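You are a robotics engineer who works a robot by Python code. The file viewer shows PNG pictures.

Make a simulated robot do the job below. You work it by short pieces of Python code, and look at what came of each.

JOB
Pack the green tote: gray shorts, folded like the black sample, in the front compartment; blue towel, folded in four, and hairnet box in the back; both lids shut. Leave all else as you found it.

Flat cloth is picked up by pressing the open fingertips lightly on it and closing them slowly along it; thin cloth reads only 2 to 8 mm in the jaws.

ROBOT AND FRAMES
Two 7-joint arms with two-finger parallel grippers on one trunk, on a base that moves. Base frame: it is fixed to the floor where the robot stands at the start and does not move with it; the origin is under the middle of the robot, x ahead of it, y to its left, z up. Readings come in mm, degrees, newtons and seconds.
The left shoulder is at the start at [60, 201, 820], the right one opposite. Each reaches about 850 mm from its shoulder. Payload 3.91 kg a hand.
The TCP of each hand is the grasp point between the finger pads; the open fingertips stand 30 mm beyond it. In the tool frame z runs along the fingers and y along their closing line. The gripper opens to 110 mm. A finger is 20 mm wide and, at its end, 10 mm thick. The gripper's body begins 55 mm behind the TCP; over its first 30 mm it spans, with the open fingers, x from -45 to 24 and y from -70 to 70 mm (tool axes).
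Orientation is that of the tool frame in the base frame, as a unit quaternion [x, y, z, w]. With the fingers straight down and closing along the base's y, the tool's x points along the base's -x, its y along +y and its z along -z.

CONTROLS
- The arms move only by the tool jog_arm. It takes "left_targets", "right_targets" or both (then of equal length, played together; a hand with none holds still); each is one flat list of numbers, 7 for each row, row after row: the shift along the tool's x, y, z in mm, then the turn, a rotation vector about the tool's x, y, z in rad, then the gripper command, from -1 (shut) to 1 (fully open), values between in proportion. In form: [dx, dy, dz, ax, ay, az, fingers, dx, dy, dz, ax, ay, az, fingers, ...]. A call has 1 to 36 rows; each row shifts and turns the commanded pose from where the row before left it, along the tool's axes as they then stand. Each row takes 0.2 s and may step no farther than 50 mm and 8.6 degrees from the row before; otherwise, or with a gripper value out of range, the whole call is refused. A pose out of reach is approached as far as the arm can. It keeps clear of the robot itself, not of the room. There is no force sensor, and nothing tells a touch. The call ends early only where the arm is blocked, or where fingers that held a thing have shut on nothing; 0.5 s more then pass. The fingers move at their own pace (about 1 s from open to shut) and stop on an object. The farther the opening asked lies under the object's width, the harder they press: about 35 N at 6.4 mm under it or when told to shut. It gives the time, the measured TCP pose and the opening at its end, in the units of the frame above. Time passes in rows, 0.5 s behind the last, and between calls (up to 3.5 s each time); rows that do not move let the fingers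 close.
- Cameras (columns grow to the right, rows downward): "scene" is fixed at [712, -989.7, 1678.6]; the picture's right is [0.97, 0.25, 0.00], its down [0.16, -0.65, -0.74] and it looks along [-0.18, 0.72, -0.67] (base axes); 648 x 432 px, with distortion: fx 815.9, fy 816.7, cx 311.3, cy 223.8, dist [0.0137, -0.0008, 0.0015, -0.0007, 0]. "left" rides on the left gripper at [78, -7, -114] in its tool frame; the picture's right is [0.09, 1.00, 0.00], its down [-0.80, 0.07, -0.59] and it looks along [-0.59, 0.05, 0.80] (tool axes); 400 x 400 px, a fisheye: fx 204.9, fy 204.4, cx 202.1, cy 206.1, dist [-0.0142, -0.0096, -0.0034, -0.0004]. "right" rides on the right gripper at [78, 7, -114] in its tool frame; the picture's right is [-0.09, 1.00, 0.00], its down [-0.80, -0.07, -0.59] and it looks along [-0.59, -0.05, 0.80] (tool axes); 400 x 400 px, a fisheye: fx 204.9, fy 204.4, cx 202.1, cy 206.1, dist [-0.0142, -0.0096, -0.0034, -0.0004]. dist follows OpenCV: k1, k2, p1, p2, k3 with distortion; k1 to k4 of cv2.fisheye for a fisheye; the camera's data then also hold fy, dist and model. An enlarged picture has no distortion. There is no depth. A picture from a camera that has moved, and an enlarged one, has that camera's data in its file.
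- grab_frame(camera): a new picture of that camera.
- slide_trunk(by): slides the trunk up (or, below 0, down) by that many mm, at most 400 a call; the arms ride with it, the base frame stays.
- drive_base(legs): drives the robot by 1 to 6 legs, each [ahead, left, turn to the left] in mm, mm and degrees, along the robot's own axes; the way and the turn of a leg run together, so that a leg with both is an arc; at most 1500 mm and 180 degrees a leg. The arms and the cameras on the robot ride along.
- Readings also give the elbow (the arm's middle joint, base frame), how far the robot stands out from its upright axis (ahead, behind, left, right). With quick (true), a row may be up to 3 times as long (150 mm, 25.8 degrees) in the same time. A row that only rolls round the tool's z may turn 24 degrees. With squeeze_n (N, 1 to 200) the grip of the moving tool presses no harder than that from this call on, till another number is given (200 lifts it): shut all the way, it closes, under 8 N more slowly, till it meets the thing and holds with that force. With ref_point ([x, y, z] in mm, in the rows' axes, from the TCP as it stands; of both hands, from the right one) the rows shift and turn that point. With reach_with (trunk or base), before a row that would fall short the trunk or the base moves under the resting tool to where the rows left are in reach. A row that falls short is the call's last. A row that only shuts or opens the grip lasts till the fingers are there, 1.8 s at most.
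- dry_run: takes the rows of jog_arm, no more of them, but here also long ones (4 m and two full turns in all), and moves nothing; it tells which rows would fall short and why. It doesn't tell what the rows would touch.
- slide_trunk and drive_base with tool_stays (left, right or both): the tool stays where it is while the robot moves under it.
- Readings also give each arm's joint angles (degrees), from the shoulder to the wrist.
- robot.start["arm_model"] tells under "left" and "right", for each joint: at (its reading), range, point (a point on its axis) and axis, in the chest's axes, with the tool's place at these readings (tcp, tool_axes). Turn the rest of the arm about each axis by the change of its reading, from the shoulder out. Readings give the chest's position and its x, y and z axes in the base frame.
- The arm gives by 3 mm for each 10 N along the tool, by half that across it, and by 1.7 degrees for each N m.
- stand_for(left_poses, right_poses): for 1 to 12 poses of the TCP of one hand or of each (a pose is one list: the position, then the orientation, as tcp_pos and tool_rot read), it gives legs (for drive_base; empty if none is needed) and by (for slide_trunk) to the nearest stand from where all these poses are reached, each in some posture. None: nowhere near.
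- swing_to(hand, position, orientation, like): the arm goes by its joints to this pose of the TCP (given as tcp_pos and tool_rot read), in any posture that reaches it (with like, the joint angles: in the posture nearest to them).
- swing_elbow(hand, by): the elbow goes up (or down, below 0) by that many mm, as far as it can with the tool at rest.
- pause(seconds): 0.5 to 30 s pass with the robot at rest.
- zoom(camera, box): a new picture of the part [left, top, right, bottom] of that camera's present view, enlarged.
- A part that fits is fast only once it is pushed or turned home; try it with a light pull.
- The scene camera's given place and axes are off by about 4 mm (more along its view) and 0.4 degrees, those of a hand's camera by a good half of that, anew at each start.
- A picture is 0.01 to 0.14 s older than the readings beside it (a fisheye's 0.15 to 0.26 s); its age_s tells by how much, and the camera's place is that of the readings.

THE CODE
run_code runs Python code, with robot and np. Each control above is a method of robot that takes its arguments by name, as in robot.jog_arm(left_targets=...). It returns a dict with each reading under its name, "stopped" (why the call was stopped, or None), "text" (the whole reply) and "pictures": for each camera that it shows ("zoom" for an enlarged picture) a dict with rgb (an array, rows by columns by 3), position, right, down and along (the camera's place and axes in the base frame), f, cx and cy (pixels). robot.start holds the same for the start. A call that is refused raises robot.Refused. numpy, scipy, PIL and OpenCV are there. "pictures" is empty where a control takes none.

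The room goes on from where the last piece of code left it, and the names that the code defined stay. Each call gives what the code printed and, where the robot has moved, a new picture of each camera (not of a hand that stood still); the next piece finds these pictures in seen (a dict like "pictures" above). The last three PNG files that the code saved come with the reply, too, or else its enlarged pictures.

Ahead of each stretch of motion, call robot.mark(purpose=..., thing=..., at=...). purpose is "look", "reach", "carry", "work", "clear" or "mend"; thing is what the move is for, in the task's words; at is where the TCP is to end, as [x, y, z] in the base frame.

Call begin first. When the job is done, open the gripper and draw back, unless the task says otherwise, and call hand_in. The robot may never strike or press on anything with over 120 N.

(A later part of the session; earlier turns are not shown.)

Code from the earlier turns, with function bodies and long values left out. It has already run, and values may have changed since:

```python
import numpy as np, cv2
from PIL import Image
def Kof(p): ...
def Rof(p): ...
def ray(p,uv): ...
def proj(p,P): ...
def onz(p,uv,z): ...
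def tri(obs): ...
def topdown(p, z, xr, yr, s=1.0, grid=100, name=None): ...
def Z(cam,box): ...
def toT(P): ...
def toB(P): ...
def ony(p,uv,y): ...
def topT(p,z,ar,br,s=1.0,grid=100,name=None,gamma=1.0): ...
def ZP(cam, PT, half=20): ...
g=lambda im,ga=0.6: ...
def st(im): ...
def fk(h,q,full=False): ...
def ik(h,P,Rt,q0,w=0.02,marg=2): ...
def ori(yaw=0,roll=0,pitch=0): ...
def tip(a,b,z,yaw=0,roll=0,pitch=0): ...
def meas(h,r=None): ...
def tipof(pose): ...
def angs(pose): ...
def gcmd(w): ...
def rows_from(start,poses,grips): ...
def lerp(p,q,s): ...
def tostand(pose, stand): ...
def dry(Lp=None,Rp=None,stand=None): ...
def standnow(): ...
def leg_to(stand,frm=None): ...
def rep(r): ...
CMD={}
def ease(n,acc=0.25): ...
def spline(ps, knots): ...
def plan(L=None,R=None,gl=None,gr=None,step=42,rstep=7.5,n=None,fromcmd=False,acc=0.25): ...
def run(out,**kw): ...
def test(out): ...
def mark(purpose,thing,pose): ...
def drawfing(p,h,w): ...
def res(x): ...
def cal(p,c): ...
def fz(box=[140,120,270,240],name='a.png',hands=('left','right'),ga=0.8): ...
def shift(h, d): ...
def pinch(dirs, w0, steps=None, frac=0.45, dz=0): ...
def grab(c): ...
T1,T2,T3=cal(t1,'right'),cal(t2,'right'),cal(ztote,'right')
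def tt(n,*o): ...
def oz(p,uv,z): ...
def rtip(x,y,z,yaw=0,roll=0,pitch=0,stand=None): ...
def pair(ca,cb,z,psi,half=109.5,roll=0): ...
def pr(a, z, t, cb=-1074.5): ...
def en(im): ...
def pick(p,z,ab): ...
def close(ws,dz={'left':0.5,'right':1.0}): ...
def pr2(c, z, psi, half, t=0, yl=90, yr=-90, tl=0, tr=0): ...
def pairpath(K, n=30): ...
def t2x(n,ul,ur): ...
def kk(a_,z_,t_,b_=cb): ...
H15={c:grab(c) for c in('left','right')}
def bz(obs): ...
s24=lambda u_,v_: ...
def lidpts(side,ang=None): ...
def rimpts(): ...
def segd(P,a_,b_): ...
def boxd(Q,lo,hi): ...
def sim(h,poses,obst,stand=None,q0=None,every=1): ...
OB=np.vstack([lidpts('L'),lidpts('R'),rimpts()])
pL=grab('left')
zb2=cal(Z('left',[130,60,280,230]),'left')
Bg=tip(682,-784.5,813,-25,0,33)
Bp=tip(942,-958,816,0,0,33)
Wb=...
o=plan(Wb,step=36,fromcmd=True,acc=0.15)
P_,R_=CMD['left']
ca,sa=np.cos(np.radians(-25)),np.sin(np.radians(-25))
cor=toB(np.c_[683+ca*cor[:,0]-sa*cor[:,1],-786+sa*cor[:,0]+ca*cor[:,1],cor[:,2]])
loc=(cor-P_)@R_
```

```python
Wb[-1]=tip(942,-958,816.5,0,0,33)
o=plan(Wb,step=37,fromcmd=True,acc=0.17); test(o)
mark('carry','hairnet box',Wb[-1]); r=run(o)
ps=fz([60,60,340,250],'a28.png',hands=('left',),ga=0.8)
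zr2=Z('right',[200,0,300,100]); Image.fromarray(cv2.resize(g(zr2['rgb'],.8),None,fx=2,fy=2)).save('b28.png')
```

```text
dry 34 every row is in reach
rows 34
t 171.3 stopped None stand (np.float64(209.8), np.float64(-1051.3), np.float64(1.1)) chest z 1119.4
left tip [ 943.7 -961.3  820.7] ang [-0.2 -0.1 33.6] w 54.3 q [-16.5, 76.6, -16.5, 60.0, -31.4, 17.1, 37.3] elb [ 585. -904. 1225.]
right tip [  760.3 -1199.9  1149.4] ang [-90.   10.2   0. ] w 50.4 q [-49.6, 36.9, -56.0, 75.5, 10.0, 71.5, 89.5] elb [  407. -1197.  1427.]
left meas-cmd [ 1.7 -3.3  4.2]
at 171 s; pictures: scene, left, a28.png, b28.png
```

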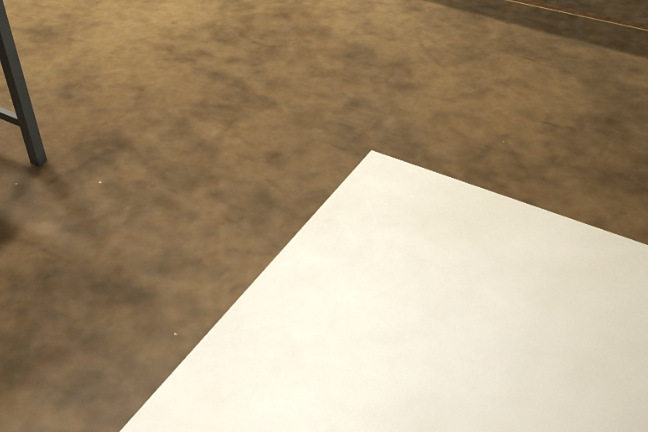

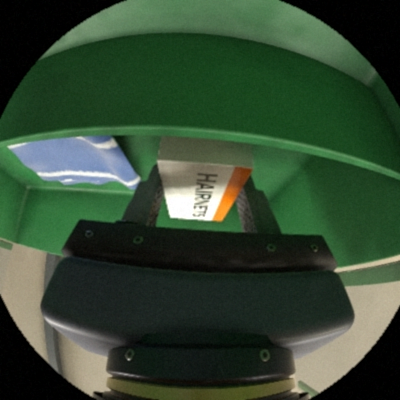

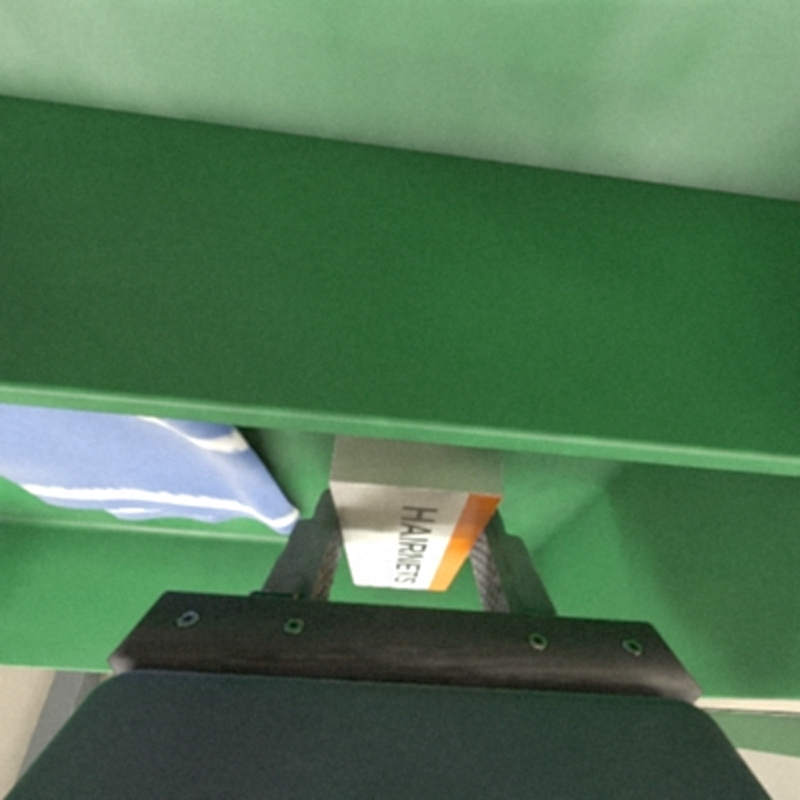

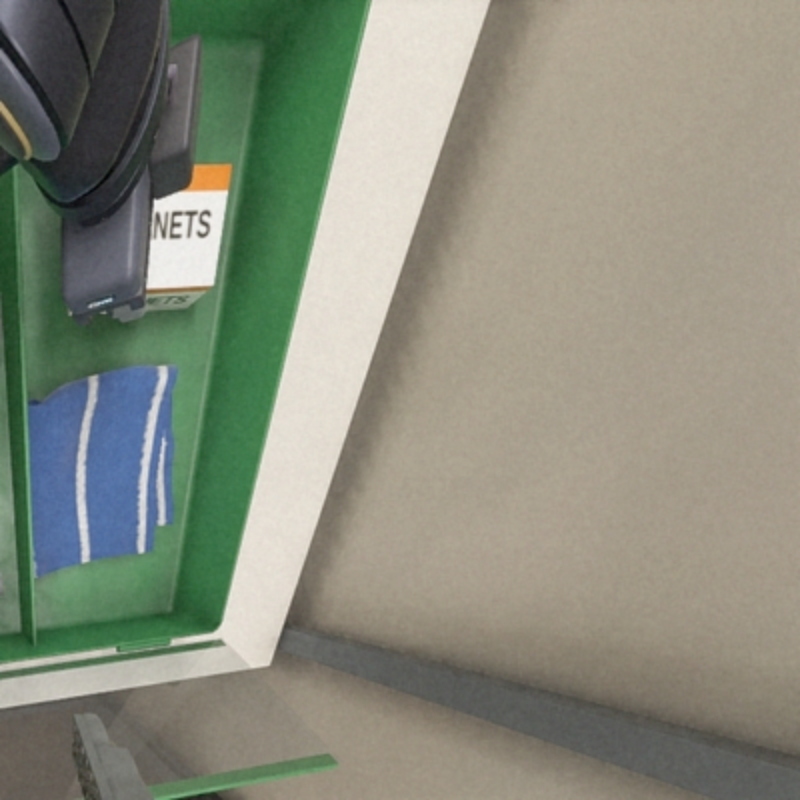

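```python
pl=cal(ps[0],'left'); prr=cal(zr2,'right'); h2=lambda uv:(np.array(uv)+.5)/2-.5
for n,ul,ur in(('far left',(446,590),(232,164)),('far right',(354,585),(214,288))):
    X,e=tri([(pl,h2(ul)),(prr,h2(ur))]); print(n,toT(X).round(1),e)
for z_ in(843,846,850): print(z_,toT(onz(pl,[h2((331,481)),h2((501,495)),h2((354,585)),h2((446,590))],z_)).round().tolist())
print('divider top',[toT(onz(pl,[h2((100,396)),h2((700,456))],z_)).round().tolist() for z_ in(866,869)], toT(pl['position']).round())
```

```text
far left [1004.  -933.5  837.9] [1.0, 1.0]
far right [1004.3 -988.6  838.3] [0.1, 0.1]
843 [[887.0, -986.0, 843.0], [887.0, -938.0, 843.0], [988.0, -987.0, 843.0], [985.0, -938.0, 843.0]]
846 [[883.0, -984.0, 846.0], [883.0, -940.0, 846.0], [977.0, -986.0, 846.0], [975.0, -939.0, 846.0]]
850 [[876.0, -983.0, 850.0], [876.0, -942.0, 850.0], [964.0, -984.0, 850.0], [961.0, -941.0, 850.0]]
divider top [[[837.0, -1002.0, 866.0], [838.0, -929.0, 866.0]], [[833.0, -999.0, 869.0], [834.0, -933.0, 869.0]]] [ 802. -967.  896.]
at 171 s; pictures: none, as the robot has not moved
```

```python
HL=np.array([-862,905.]); HR=np.array([-1247,905.])
def lidpose(side,th,a_,rho,d=20,pitch=12,rb=179,out=0):
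    sg=1 if side=='L' else -1; H_=HL if side=='L' else HR
    e=np.array([-sg*np.cos(np.radians(th)),np.sin(np.radians(th))]); B=H_+(rb+out)*e
    zt=np.array([sg*np.sin(np.radians(rho)),-np.cos(np.radians(rho))]); T_=B+d*zt
    return tip(a_,T_[0],T_[1],0,sg*rho,pitch)
rel=shift('left',[0,0,3]); o={'left':(rows_from(CMD['left'],[rel,rel],[gcmd(72)]*2),72,[rel,rel])}
mark('clear','hairnet box',tip(915,-958,950,0,0,30)); r=run(o)
Lh=lidpose('L',109.1,620,-10,d=-35); Rh=lidpose('R',111.8,780,-10,d=-40,pitch=18)
cR=meas('right')
o=plan([tip(930,-958,870,0,0,33),tip(850,-945,1030,0,-3,25),tip(700,-860,1130,0,-8,15),Lh],[lerp(cR,Rh,0.15),lerp(cR,Rh,0.5),lerp(cR,Rh,0.85),Rh],gl=lambda s:72 if s<0.25 else 34,gr=34,step=38,fromcmd=True); test(o)
_=sim('left',o['left'][2],OB,every=3); _=sim('right',o['right'][2],OB,every=6)
```

```text
rows 2
t 171.9 stopped None stand (np.float64(209.8), np.float64(-1051.3), np.float64(1.1)) chest z 1119.3
left tip [ 942.9 -959.9  819.5] ang [-0.1 -0.4 33.2] w 72.4 q [-16.0, 76.4, -15.8, 60.0, -31.3, 17.5, 36.7] elb [ 585. -901. 1225.]
right tip [  760.3 -1199.8  1149.8] ang [-90.   10.2   0. ] w 50.4 q [-49.8, 36.7, -56.1, 75.6, 9.9, 71.5, 89.5] elb [  406. -1197.  1427.]
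left meas-cmd [ 0.9 -1.9 -0. ]
dry 18 every row is in reach
[941.0, -958.0, 827.0] [584.0, -898.0, 1227.0] up 66 fore 78 hand 19 err 0
[924.0, -958.0, 889.0] [562.0, -890.0, 1280.0] up 89 fore 98 hand 39 err 0
[875.0, -951.0, 994.0] [511.0, -850.0, 1354.0] up 118 fore 136 hand 66 err 0
[807.0, -927.0, 1074.0] [447.0, -806.0, 1402.0] up 140 fore 185 hand 77 err 0
[717.0, -871.0, 1128.0] [362.0, -759.0, 1431.0] up 154 fore 221 hand 112 err 0
[641.0, -815.0, 1119.0] [295.0, -736.0, 1437.0] up 158 fore 212 hand 111 err 0
min [66, 78, 19] [ -6.   2.  -8. 108. -11.  58.   1.]
[761.0, -1203.0, 1149.0] [410.0, -1198.0, 1425.0] up 151 fore 268 hand 161 err 0
[769.0, -1250.0, 1134.0] [404.0, -1247.0, 1432.0] up 150 fore 233 hand 120 err 0
[777.0, -1299.0, 1118.0] [407.0, -1295.0, 1428.0] up 148 fore 207 hand 106 err 0
min [146, 202, 104] [-17.  25. -32.  81.   8.  57. -14.]
at 172 s; pictures: scene, left
```

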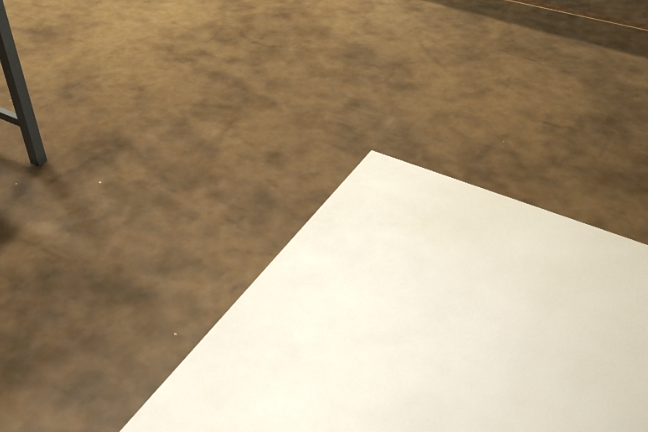

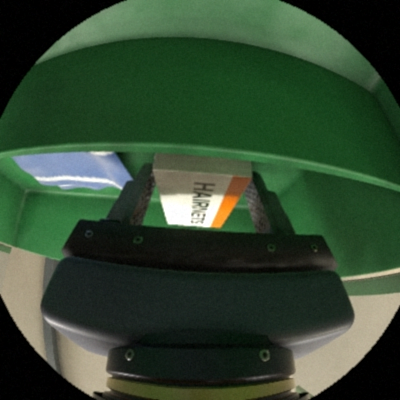

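```python
mark('reach','tote lids',Lh); r=run(o)
H16={c:grab(c) for c in('left','right')}
ps=fz([120,20,290,240],'a29.png',ga=0.8); ps=[cal(p,c) for p,c in zip(ps,('left','right'))]
Image.fromarray(np.hstack([topT(H16[c],810,(450,1080),(-1300,-800),1.4,grid=50) for c in('left','right')])).save('d29.png')
```

```text
rows 18
t 176.1 stopped None stand (np.float64(209.8), np.float64(-1051.3), np.float64(1.1)) chest z 1119.5
left tip [ 619.3 -799.2 1108. ] ang [  0.  -10.4  11.9] w 33.4 q [-6.3, 1.5, -7.7, 108.4, -10.3, 58.4, 1.0] elb [ 275. -734. 1437.]
right tip [  779.7 -1320.4  1110.3] ang [ 0.  10.2 18.1] w 34.4 q [-17.7, 24.2, -32.3, 82.5, 7.6, 56.7, -13.6] elb [  410. -1316.  1424.]
left meas-cmd [-0.7 -1.9 -0.6]
right meas-cmd [-0.3  0.  -0.2]
at 176 s; pictures: scene, right, left, a29.png, d29.png
```

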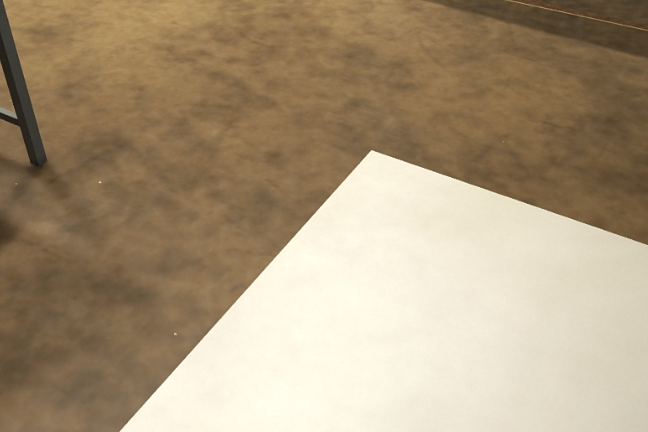

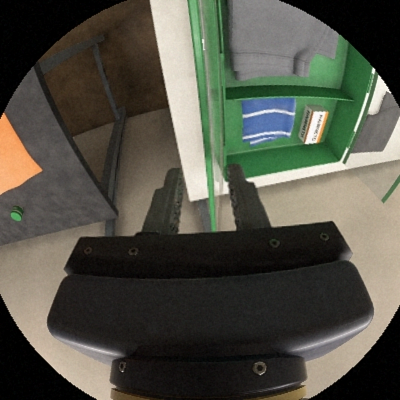

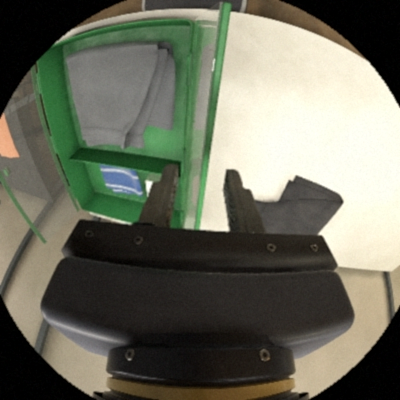

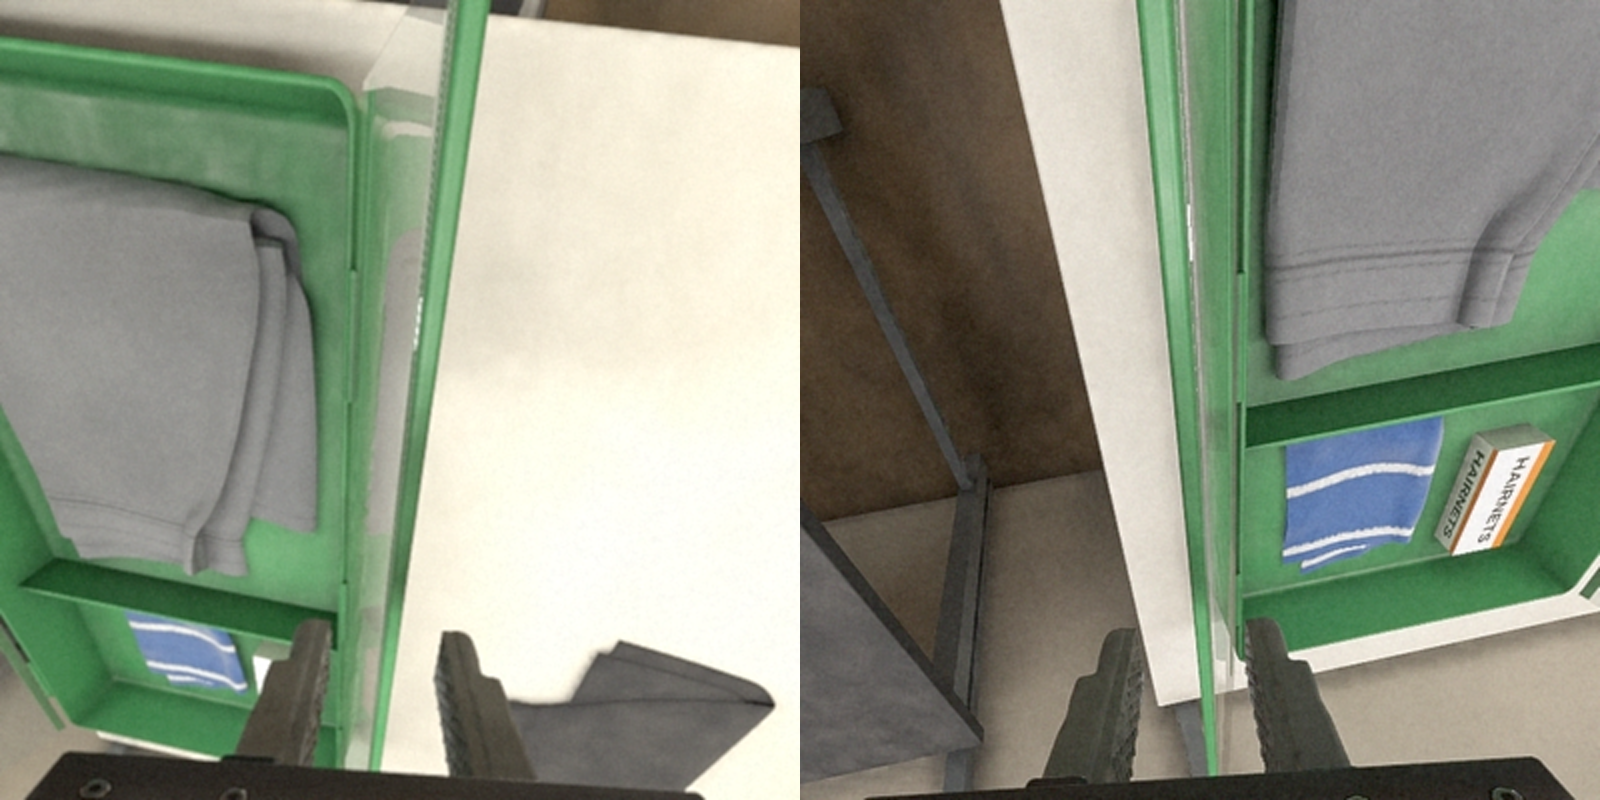

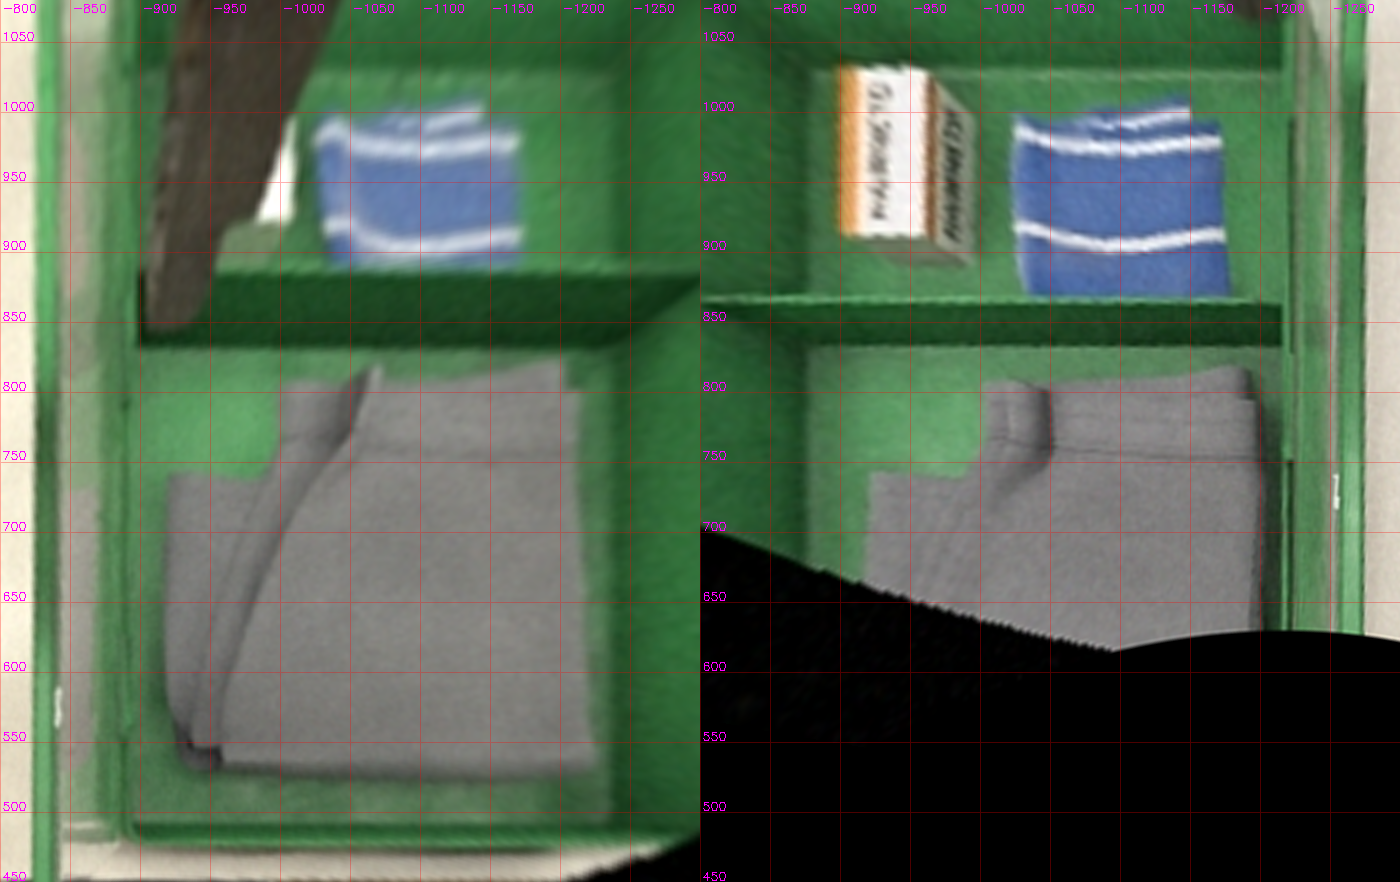

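```python
BL=bz([(ps[0],h2((469,30))),(ps[0],h2((391,620))),(H15['left'],s24(868,400)),(H15['left'],s24(838,240)),(T2,(420/1.5,450/1.5)),(H16['right'],(390,192))])
BR=bz([(ps[1],h2((359,30))),(ps[1],h2((405,680))),(H15['right'],s24(480,531)),(H15['left'],s24(100,475)),(H16['left'],(30,220))])
print(BL,BR)
for n,B_,H_ in(('L',BL[0],HL),('R',BR[0],HR)): d_=B_-H_; print(n,np.linalg.norm(d_).round(1),np.degrees(np.arctan2(d_[1],-d_[0] if n=='L' else d_[0])).round(1))
zh=Z('right',[300,120,400,220]); zh2=Z('left',[0,140,70,250]); zh3=Z('left',[205,0,245,40])
Image.fromarray(np.hstack([cv2.resize(g(p['rgb'],.8),(600,600),interpolation=cv2.INTER_CUBIC) for p in(zh,zh2,zh3)])).save('a30.png')
def arc(side,th0,th1,a_,pitch,rho1=52):
    ths=np.linspace(th0,th1,12); return [lidpose(side,t_,a_,np.interp(t_,[th1,60,th0],[rho1,22,-10]),pitch=pitch) for t_ in ths]
AL=arc('L',109,12,620,12); o=plan(AL,step=24,rstep=6); test(o)
_=sim('left',o['left'][2],np.vstack([lidpts('R'),rimpts()]),every=3)
```

```text
(array([-803.5, 1072.1]), array([-2.6, -1. ,  1.8,  1.4,  1.3, -0.6])) (array([-1309.7,  1066.7]), array([-1.2,  0.1,  1.7,  1.8, -3. ]))
L 177.0 109.3
R 173.4 111.2
dry 19 every row is in reach
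[619.0, -799.0, 1097.0] [281.0, -734.0, 1437.0] up 254 fore 397 hand 296 err 0
[620.0, -807.0, 1055.0] [303.0, -735.0, 1436.0] up 254 fore 353 hand 252 err 0
[620.0, -870.0, 1064.0] [328.0, -757.0, 1439.0] up 254 fore 352 hand 252 err 0
[620.0, -931.0, 1048.0] [384.0, -821.0, 1436.0] up 254 fore 309 hand 232 err 0
[620.0, -982.0, 1011.0] [431.0, -915.0, 1408.0] up 254 fore 191 hand 178 err 0
[620.0, -1014.0, 958.0] [459.0, -1003.0, 1351.0] up 254 fore 89 hand 96 err 0
[620.0, -1021.0, 930.0] [467.0, -1038.0, 1315.0] up 254 fore 49 hand 56 err 0
min [254, 49, 56] [-52.  70.  -6.  88. -48.  82.  72.]
at 176 s; pictures: scene, a30.png
```

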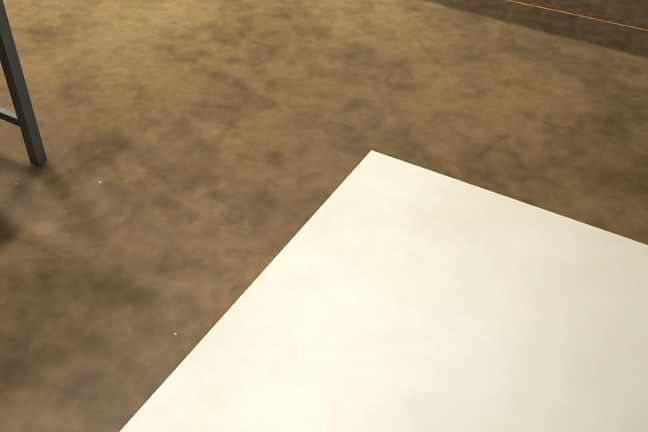

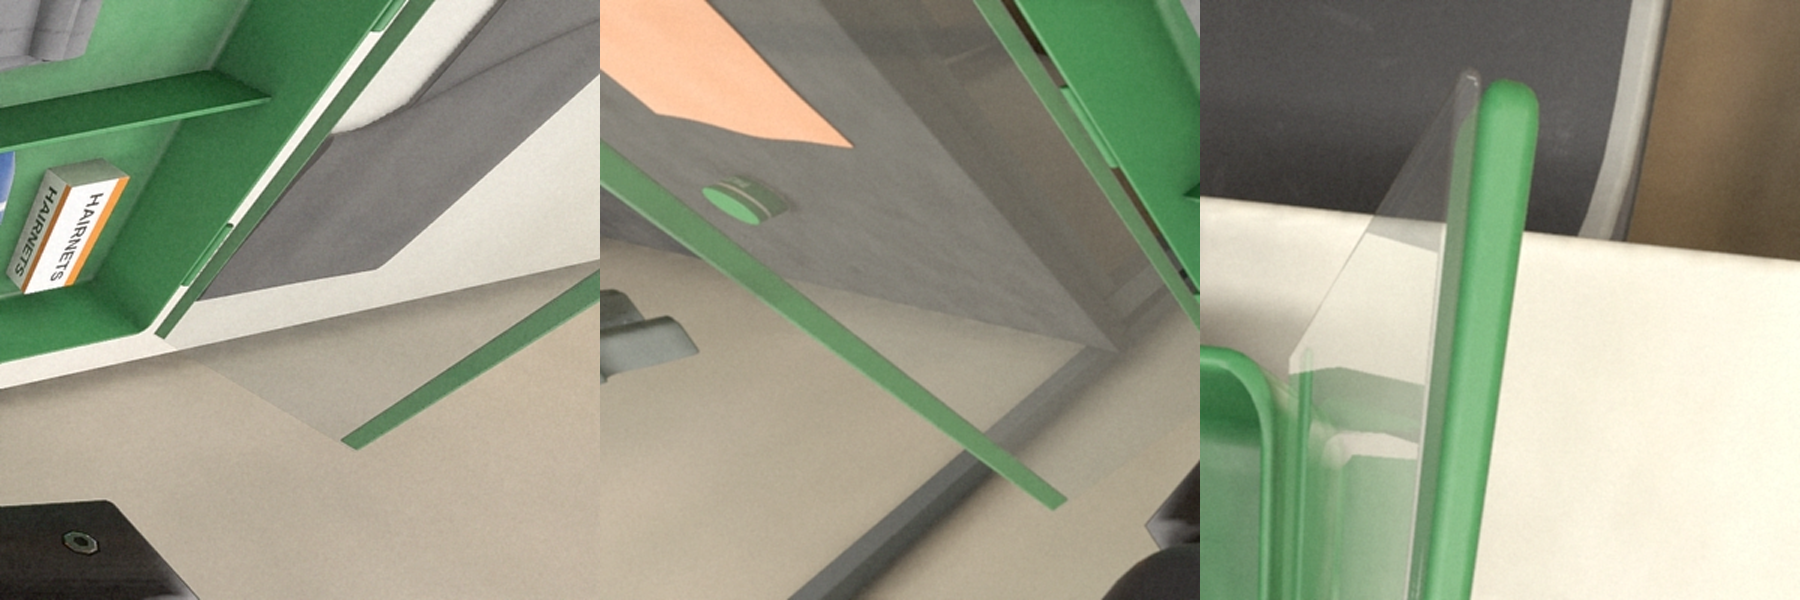

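```python
def arc(side,th0,th1,a_,pitch,rho1=52,rb=177):
    ths=np.linspace(th0,th1,12); return [lidpose(side,t_,a_,np.interp(t_,[th1,60,th0],[rho1,22,-10]),pitch=pitch,rb=rb) for t_ in ths]
AL=arc('L',109.3,12,620,12); o=plan(AL,gl=30,step=20,rstep=6,acc=0.25); test(o)
mark('work','tote lids',AL[-1]); r=run(o,squeeze_n=200)
ps=fz([100,40,320,240],'a31.png',hands=('left',),ga=0.8)
pr_=grab('right'); Image.fromarray(cv2.resize(g(pr_['rgb'],.8),None,fx=2.5,fy=2.5,interpolation=cv2.INTER_CUBIC)).save('b31.png')
```

```text
dry 23 every row is in reach
rows 23
t 181.1 stopped None stand (np.float64(209.8), np.float64(-1051.3), np.float64(1.1)) chest z 1120.0
left tip [  621.5 -1019.6   928.7] ang [ 0.1 52.4 11.9] w 30.6 q [-50.0, 69.5, -3.9, 88.4, -49.9, 83.5, 73.3] elb [  476. -1032.  1315.]
right tip [  779.6 -1321.6  1110.1] ang [ 0.  10.2 18.1] w 34.4 q [-17.9, 24.1, -32.3, 82.7, 7.5, 56.6, -13.5] elb [  410. -1315.  1425.]
left meas-cmd [ 1.5 -0.3 -0.8]
at 181 s; pictures: scene, left, a31.png, b31.png
```

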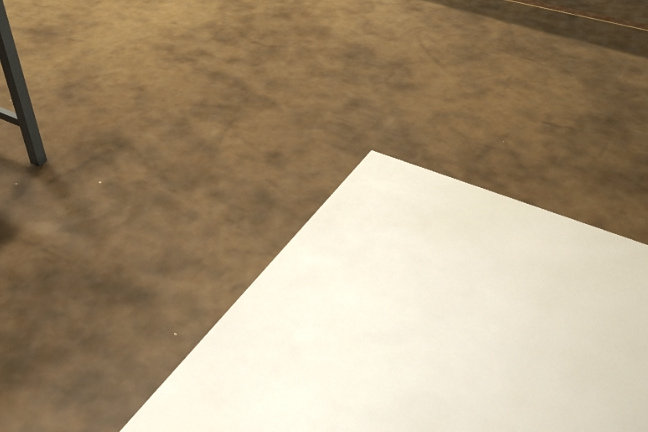

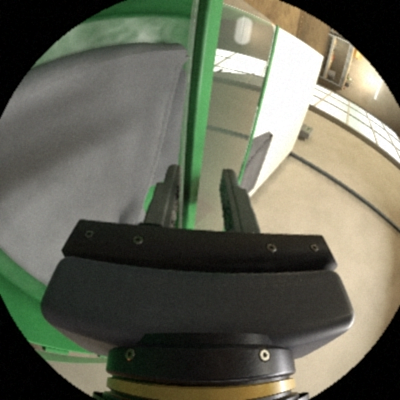

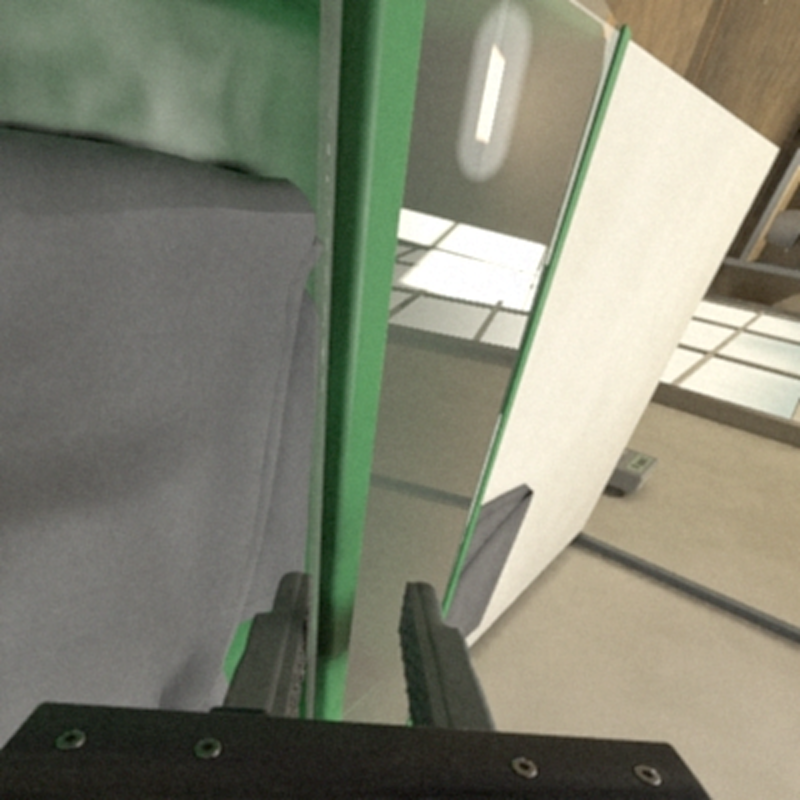

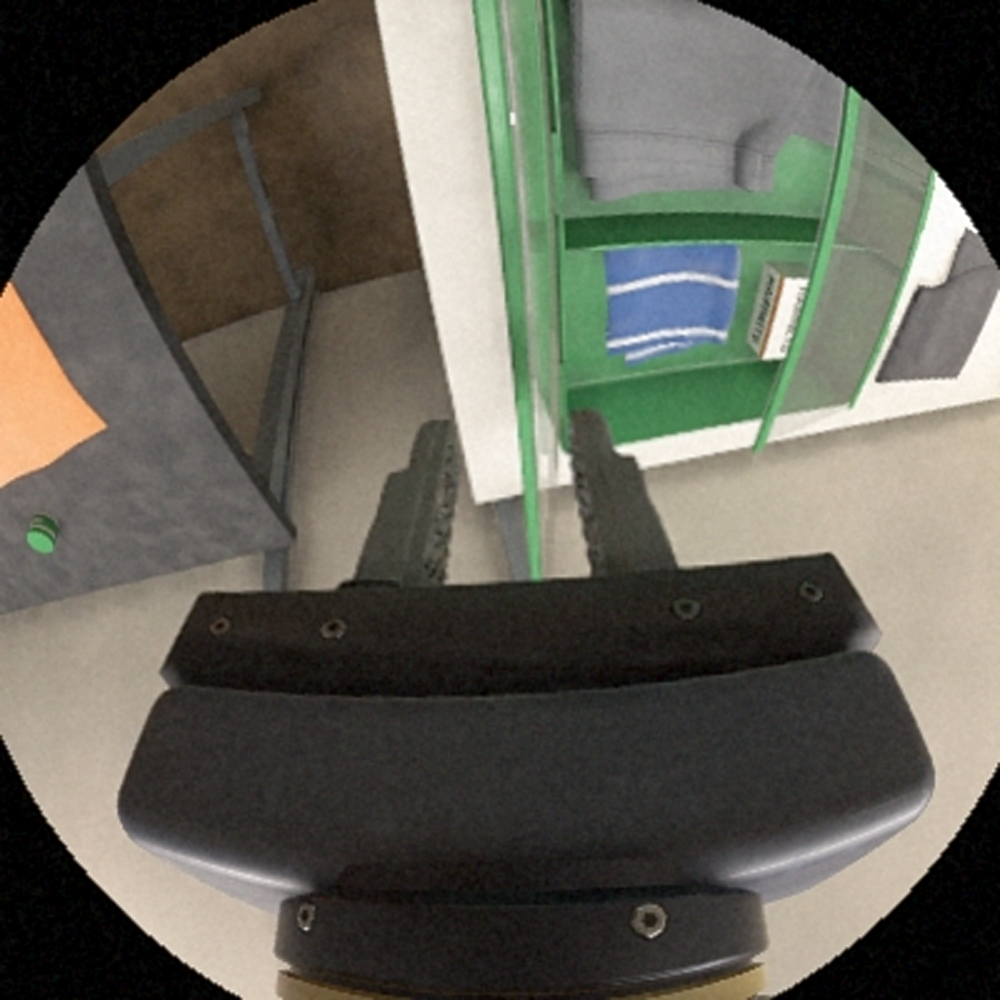

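```python
Lpark=tip(600,-780,1130,0,0,12)
Wl=[tip(620,-1027,911,0,48,12),tip(620,-1052,912,0,40,12),tip(620,-1062,945,0,30,12),tip(612,-980,1040,0,14,12),Lpark]
o1=plan(Wl[:3],step=11,rstep=4,fromcmd=True,acc=0.15)
keep=CMD['left']; CMD['left']=Wl[2]; o2=plan(Wl[3:],step=40,fromcmd=True,acc=0.25); CMD['left']=keep
o={'left':(o1['left'][0]+o2['left'][0],30,o1['left'][2]+o2['left'][2])}; test(o)
_=sim('left',o['left'][2],np.vstack([lidpts('R'),rimpts(),lidpts('L',0)+[0,0,6]]),every=3)
mark('clear','tote lids',Lpark); r=run(o)
pl_=grab('left'); pr_=grab('right')
Image.fromarray(np.hstack([cv2.resize(g(p['rgb'],.8),None,fx=2.2,fy=2.2,interpolation=cv2.INTER_CUBIC) for p in(pl_,pr_)])).save('b32.png')
```

```text
dry 21 every row is in reach
[620.0, -1020.0, 923.0] [477.0, -1031.0, 1312.0] up 235 fore 50 hand 58 err 0
[620.0, -1041.0, 911.0] [479.0, -1023.0, 1317.0] up 235 fore 54 hand 61 err 0
[620.0, -1058.0, 920.0] [477.0, -1002.0, 1336.0] up 235 fore 72 hand 79 err 0
[620.0, -1062.0, 945.0] [469.0, -975.0, 1359.0] up 235 fore 99 hand 97 err 0
[615.0, -1016.0, 1008.0] [433.0, -882.0, 1413.0] up 235 fore 213 hand 158 err 0
[608.0, -929.0, 1074.0] [351.0, -777.0, 1440.0] up 235 fore 338 hand 230 err 0
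[602.0, -821.0, 1120.0] [269.0, -733.0, 1438.0] up 235 fore 388 hand 286 err 0
min [234, 50, 57] [-12.  -2.  -7. 109. -23.  64.  10.]
rows 21
t 185.7 stopped None stand (np.float64(209.8), np.float64(-1051.3), np.float64(1.1)) chest z 1119.9
left tip [ 599.4 -778.9 1129.9] ang [ 0.1  0.1 12.3] w 30.4 q [-9.8, -3.0, -5.0, 109.7, -23.2, 63.7, 10.0] elb [ 249. -731. 1436.]
right tip [  779.5 -1320.1  1110.4] ang [ 0.  10.2 18.1] w 34.4 q [-17.7, 24.2, -32.3, 82.5, 7.6, 56.6, -13.5] elb [  411. -1316.  1424.]
left meas-cmd [-0.6  1.1 -0.1]
at 186 s; pictures: scene, left, b32.png
```

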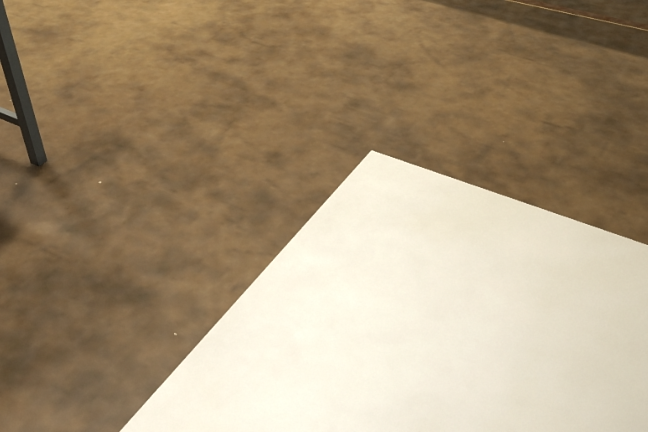

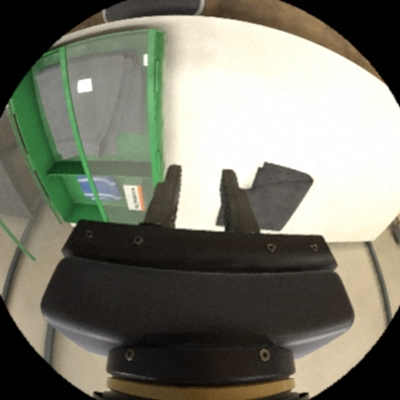

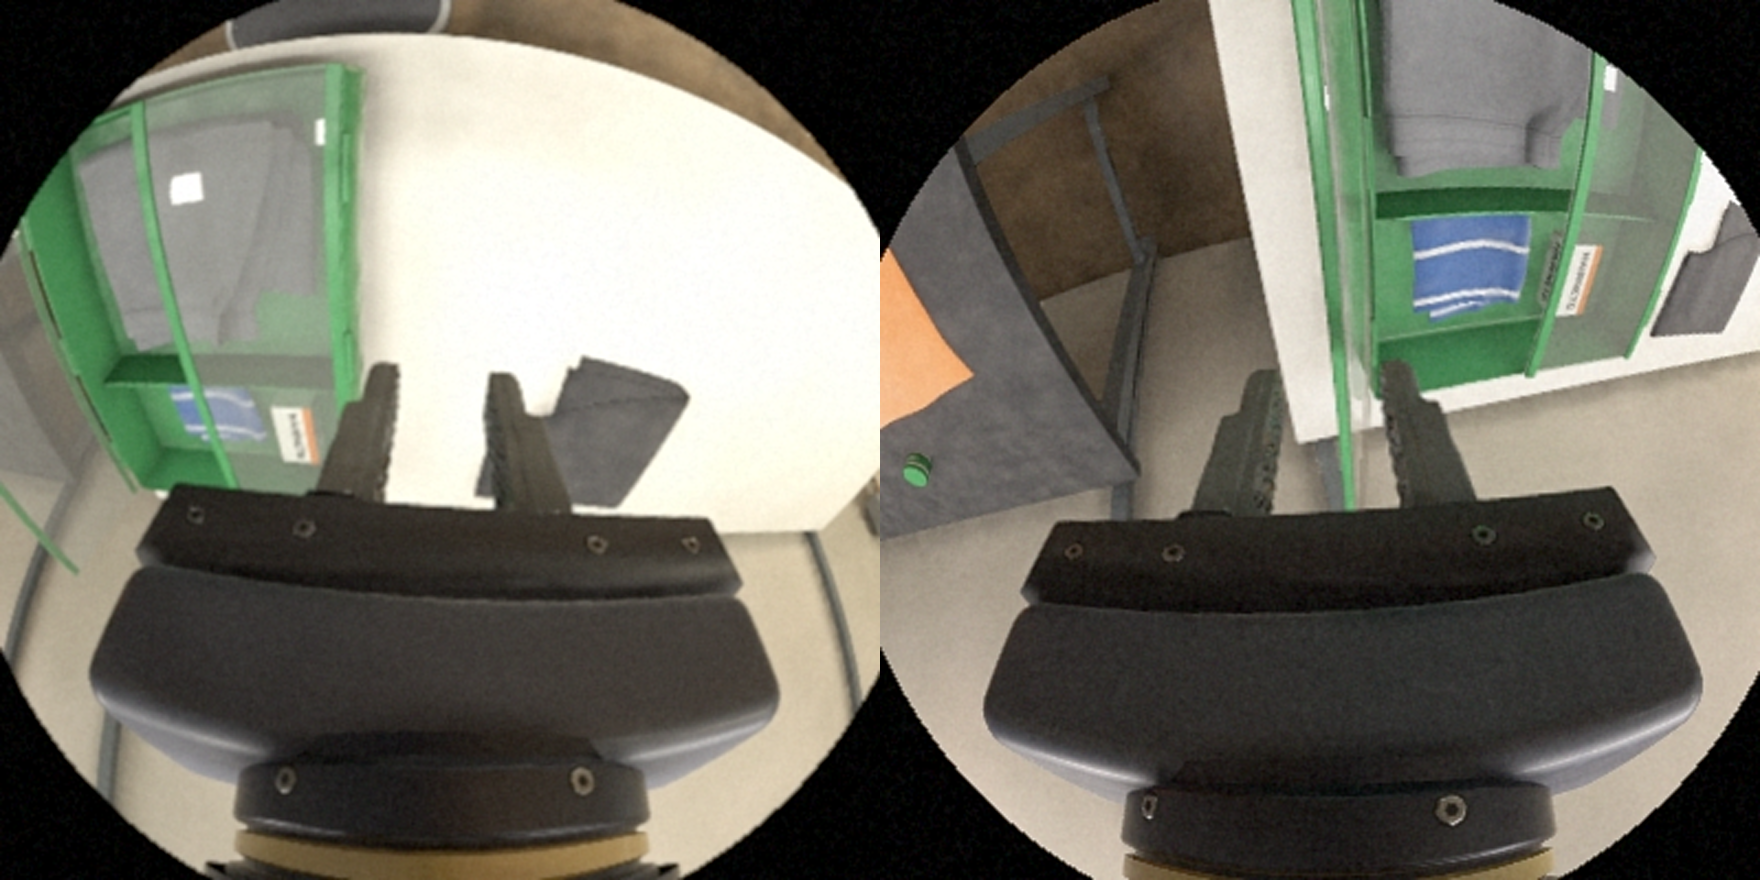

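```python
s22=lambda u_,v_:((u_+.5)/2.2-.5,(v_+.5)/2.2-.5)
print('closed L bar',bz([(pl_,s22(141,150)),(pl_,s22(188,375)),(pl_,s22(226,475)),(pr_,s22(1584-880,170)),(pr_,s22(1546-880,325))]))
print('L hinge strip',bz([(pl_,s22(333,150)),(pl_,s22(338,330)),(pr_,s22(1690-880,190)),(pr_,s22(1645-880,320))]))
zq=Z('right',[280,145,350,185]); zq2=Z('left',[40,30,90,70])
Image.fromarray(np.hstack([cv2.resize(g(p['rgb'],.8),None,fx=2,fy=2,interpolation=cv2.INTER_CUBIC) for p in(zq,zq2)])).save('a33.png')
AR=arc('R',111.2,14,780,18,rho1=52,rb=174); o=plan(None,AR,gr=30,step=20,rstep=6,acc=0.25); test(o)
_=sim('right',o['right'][2],np.vstack([rimpts(),lidpts('L',0)+[0,0,6]]),every=4)
```

```text
closed L bar (array([-1049.3,   904.5]), array([-3.6,  1.3,  2.2, -0.2,  0.3]))
L hinge strip (array([-871.2,  900.6]), array([-0.3,  0.3,  0.2, -0.2]))
dry 22 every row is in reach
[780.0, -1320.0, 1101.0] [415.0, -1314.0, 1422.0] up 249 fore 396 hand 296 err 0
[780.0, -1307.0, 1048.0] [434.0, -1309.0, 1413.0] up 249 fore 341 hand 241 err 0
[780.0, -1236.0, 1058.0] [429.0, -1224.0, 1420.0] up 249 fore 341 hand 240 err 0
[780.0, -1167.0, 1037.0] [434.0, -1119.0, 1388.0] up 249 fore 282 hand 169 err 0
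[780.0, -1115.0, 986.0] [441.0, -1028.0, 1312.0] up 249 fore 196 hand 87 err 0
[780.0, -1095.0, 939.0] [449.0, -988.0, 1242.0] up 239 fore 117 hand 21 err 0
min [236, 109, 15] [-58.  87. -50.  65. -17.  67.  36.]
at 186 s; pictures: scene, a33.png
```

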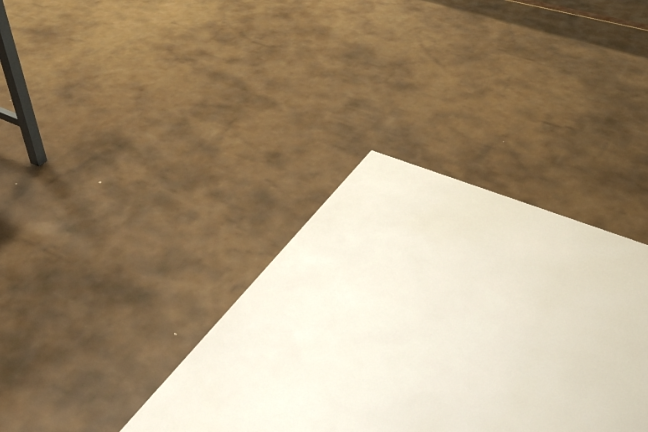

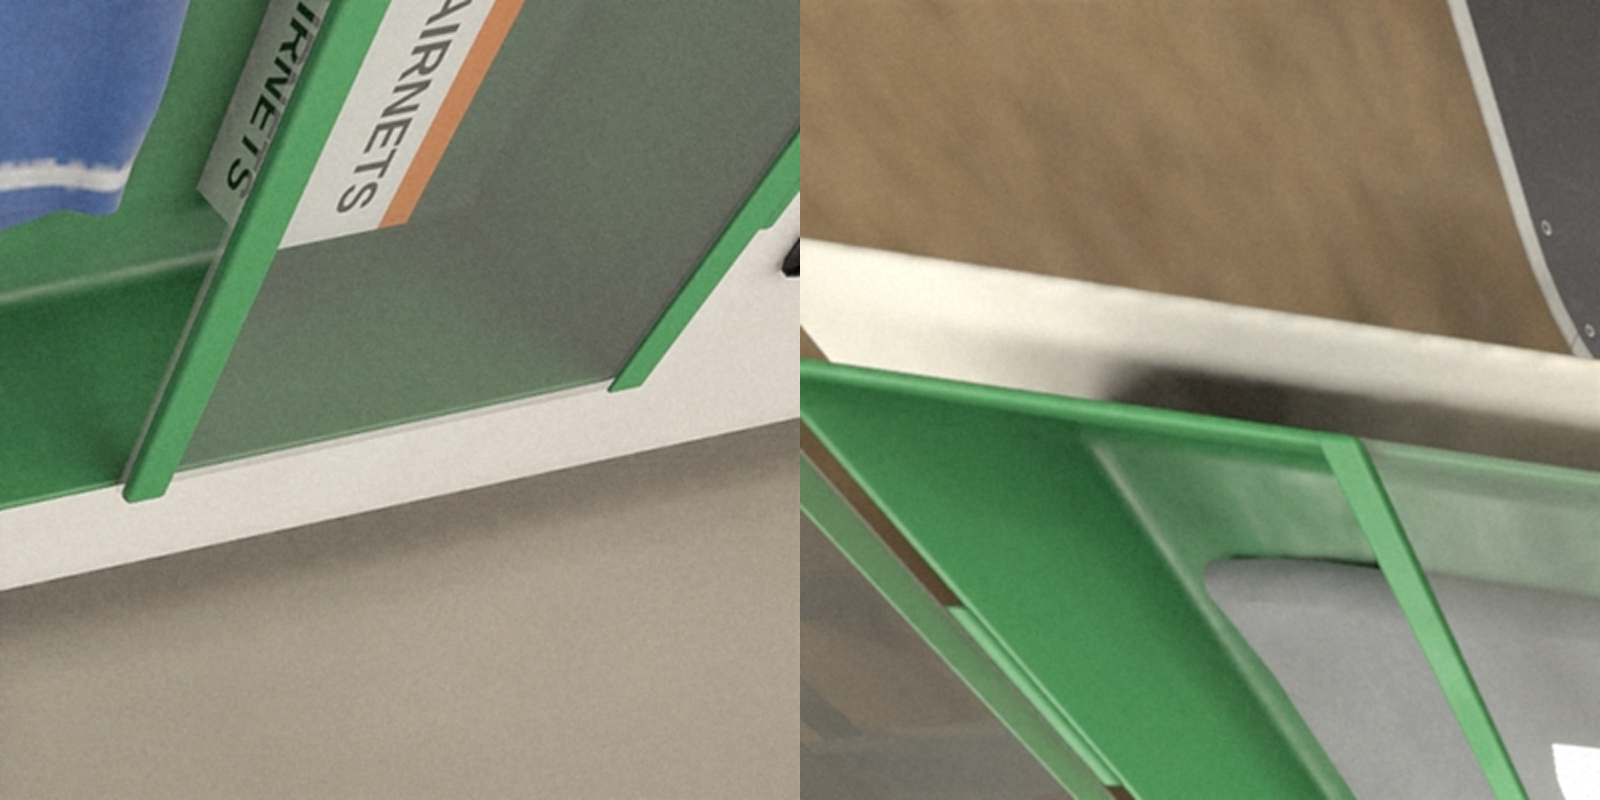

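```python
HR=np.array([-1243,902.]); HL=np.array([-868,902.])
AR=arc('R',112,15,780,18,rho1=47,rb=179); o=plan(None,AR,gr=30,step=20,rstep=6,acc=0.25); test(o)
_=sim('right',o['right'][2],np.vstack([rimpts(),lidpts('L',0)+[0,0,3]]),every=30); print(tipof(AR[-1]))
mark('work','tote lids',AR[-1]); r=run(o)
ps=fz([130,100,290,240],'a34.png',hands=('right',),ga=0.8)
```

```text
dry 22 every row is in reach
[780.0, -1320.0, 1101.0] [415.0, -1313.0, 1422.0] up 249 fore 396 hand 296 err 0
min [246, 127, 26] [-57.  84. -49.  66. -16.  64.  36.]
[  780.         -1084.72635113   934.68864187]
rows 22
t 190.4 stopped None stand (np.float64(209.8), np.float64(-1051.3), np.float64(1.1)) chest z 1119.4
left tip [ 599.9 -778.4 1129.6] ang [ 0.1  0.1 12.2] w 30.4 q [-9.9, -2.9, -4.9, 109.7, -23.3, 63.9, 10.4] elb [ 249. -731. 1436.]
right tip [  779.8 -1084.4   933.9] ang [  0.  -47.4  17.9] w 30.6 q [-57.6, 83.7, -47.6, 66.9, -17.2, 64.7, 37.4] elb [ 451. -994. 1252.]
right meas-cmd [-0.2  0.3 -0.8]
at 190 s; pictures: scene, right, a34.png
```

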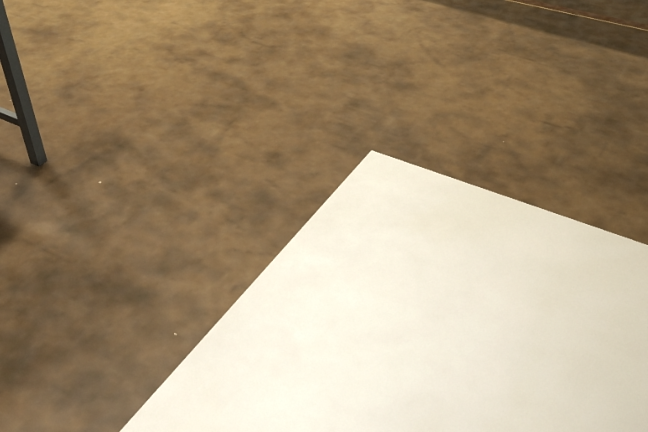

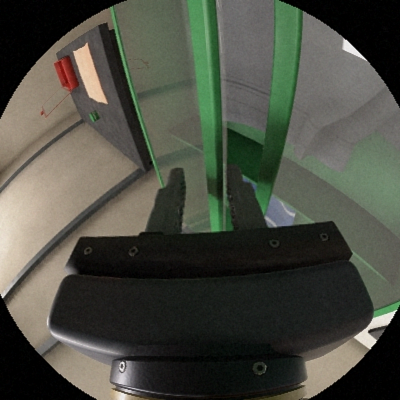

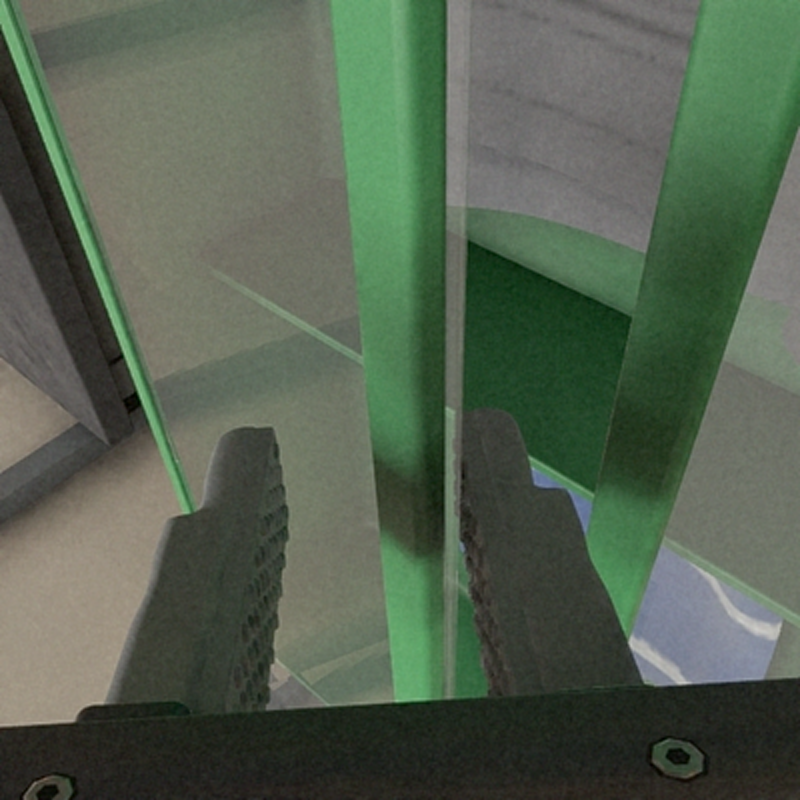

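```python
Rpark=tip(600,-1200,1130,0,0,12)
Wr=[tip(780,-1070,933,0,-46,18),tip(780,-1054,936,0,-44,18),tip(775,-1046,965,0,-36,18),tip(700,-1100,1060,0,-18,15),Rpark]
o1=plan(None,Wr[:3],step=10,rstep=4,fromcmd=True,acc=0.15)
keep=CMD['right']; CMD['right']=Wr[2]; o2=plan(None,Wr[3:],gr=110,step=40,fromcmd=True,acc=0.25); CMD['right']=keep
n1,n2=len(o1['right'][2]),len(o2['right'][2]); cl=CMD['left']
o={'right':(o1['right'][0]+o2['right'][0],110,o1['right'][2]+o2['right'][2]),'left':(rows_from(cl,[cl]*(n1+n2),[gcmd(30)]*n1+[1]*n2),110,[cl]*(n1+n2))}; test(o)
mark('clear','tote lids',Rpark); r=run(o)
pl_=grab('left'); pr_=grab('right')
Image.fromarray(np.hstack([cv2.resize(g(p['rgb'],.8),None,fx=2.2,fy=2.2,interpolation=cv2.INTER_CUBIC) for p in(pl_,pr_)])).save('b35.png')
```

```text
dry 17 every row is in reach
rows 17
t 194.3 stopped None stand (np.float64(209.8), np.float64(-1051.3), np.float64(1.1)) chest z 1120.2
left tip [ 599.6 -779.3 1130. ] ang [ 0.1 -0.  12.2] w 110.0 q [-9.8, -2.8, -5.0, 109.6, -23.2, 63.8, 10.1] elb [ 250. -731. 1437.]
right tip [  599.9 -1199.9  1130.1] ang [ 0.1 -0.3 12. ] w 110.0 q [-78.0, 5.1, -56.2, 111.3, -21.5, 63.5, 30.2] elb [  285. -1340.  1447.]
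right meas-cmd [-0.1  0.1  0.1]
left meas-cmd [-0.4  0.7 -0. ]
at 194 s; pictures: scene, right, left, b35.png
```

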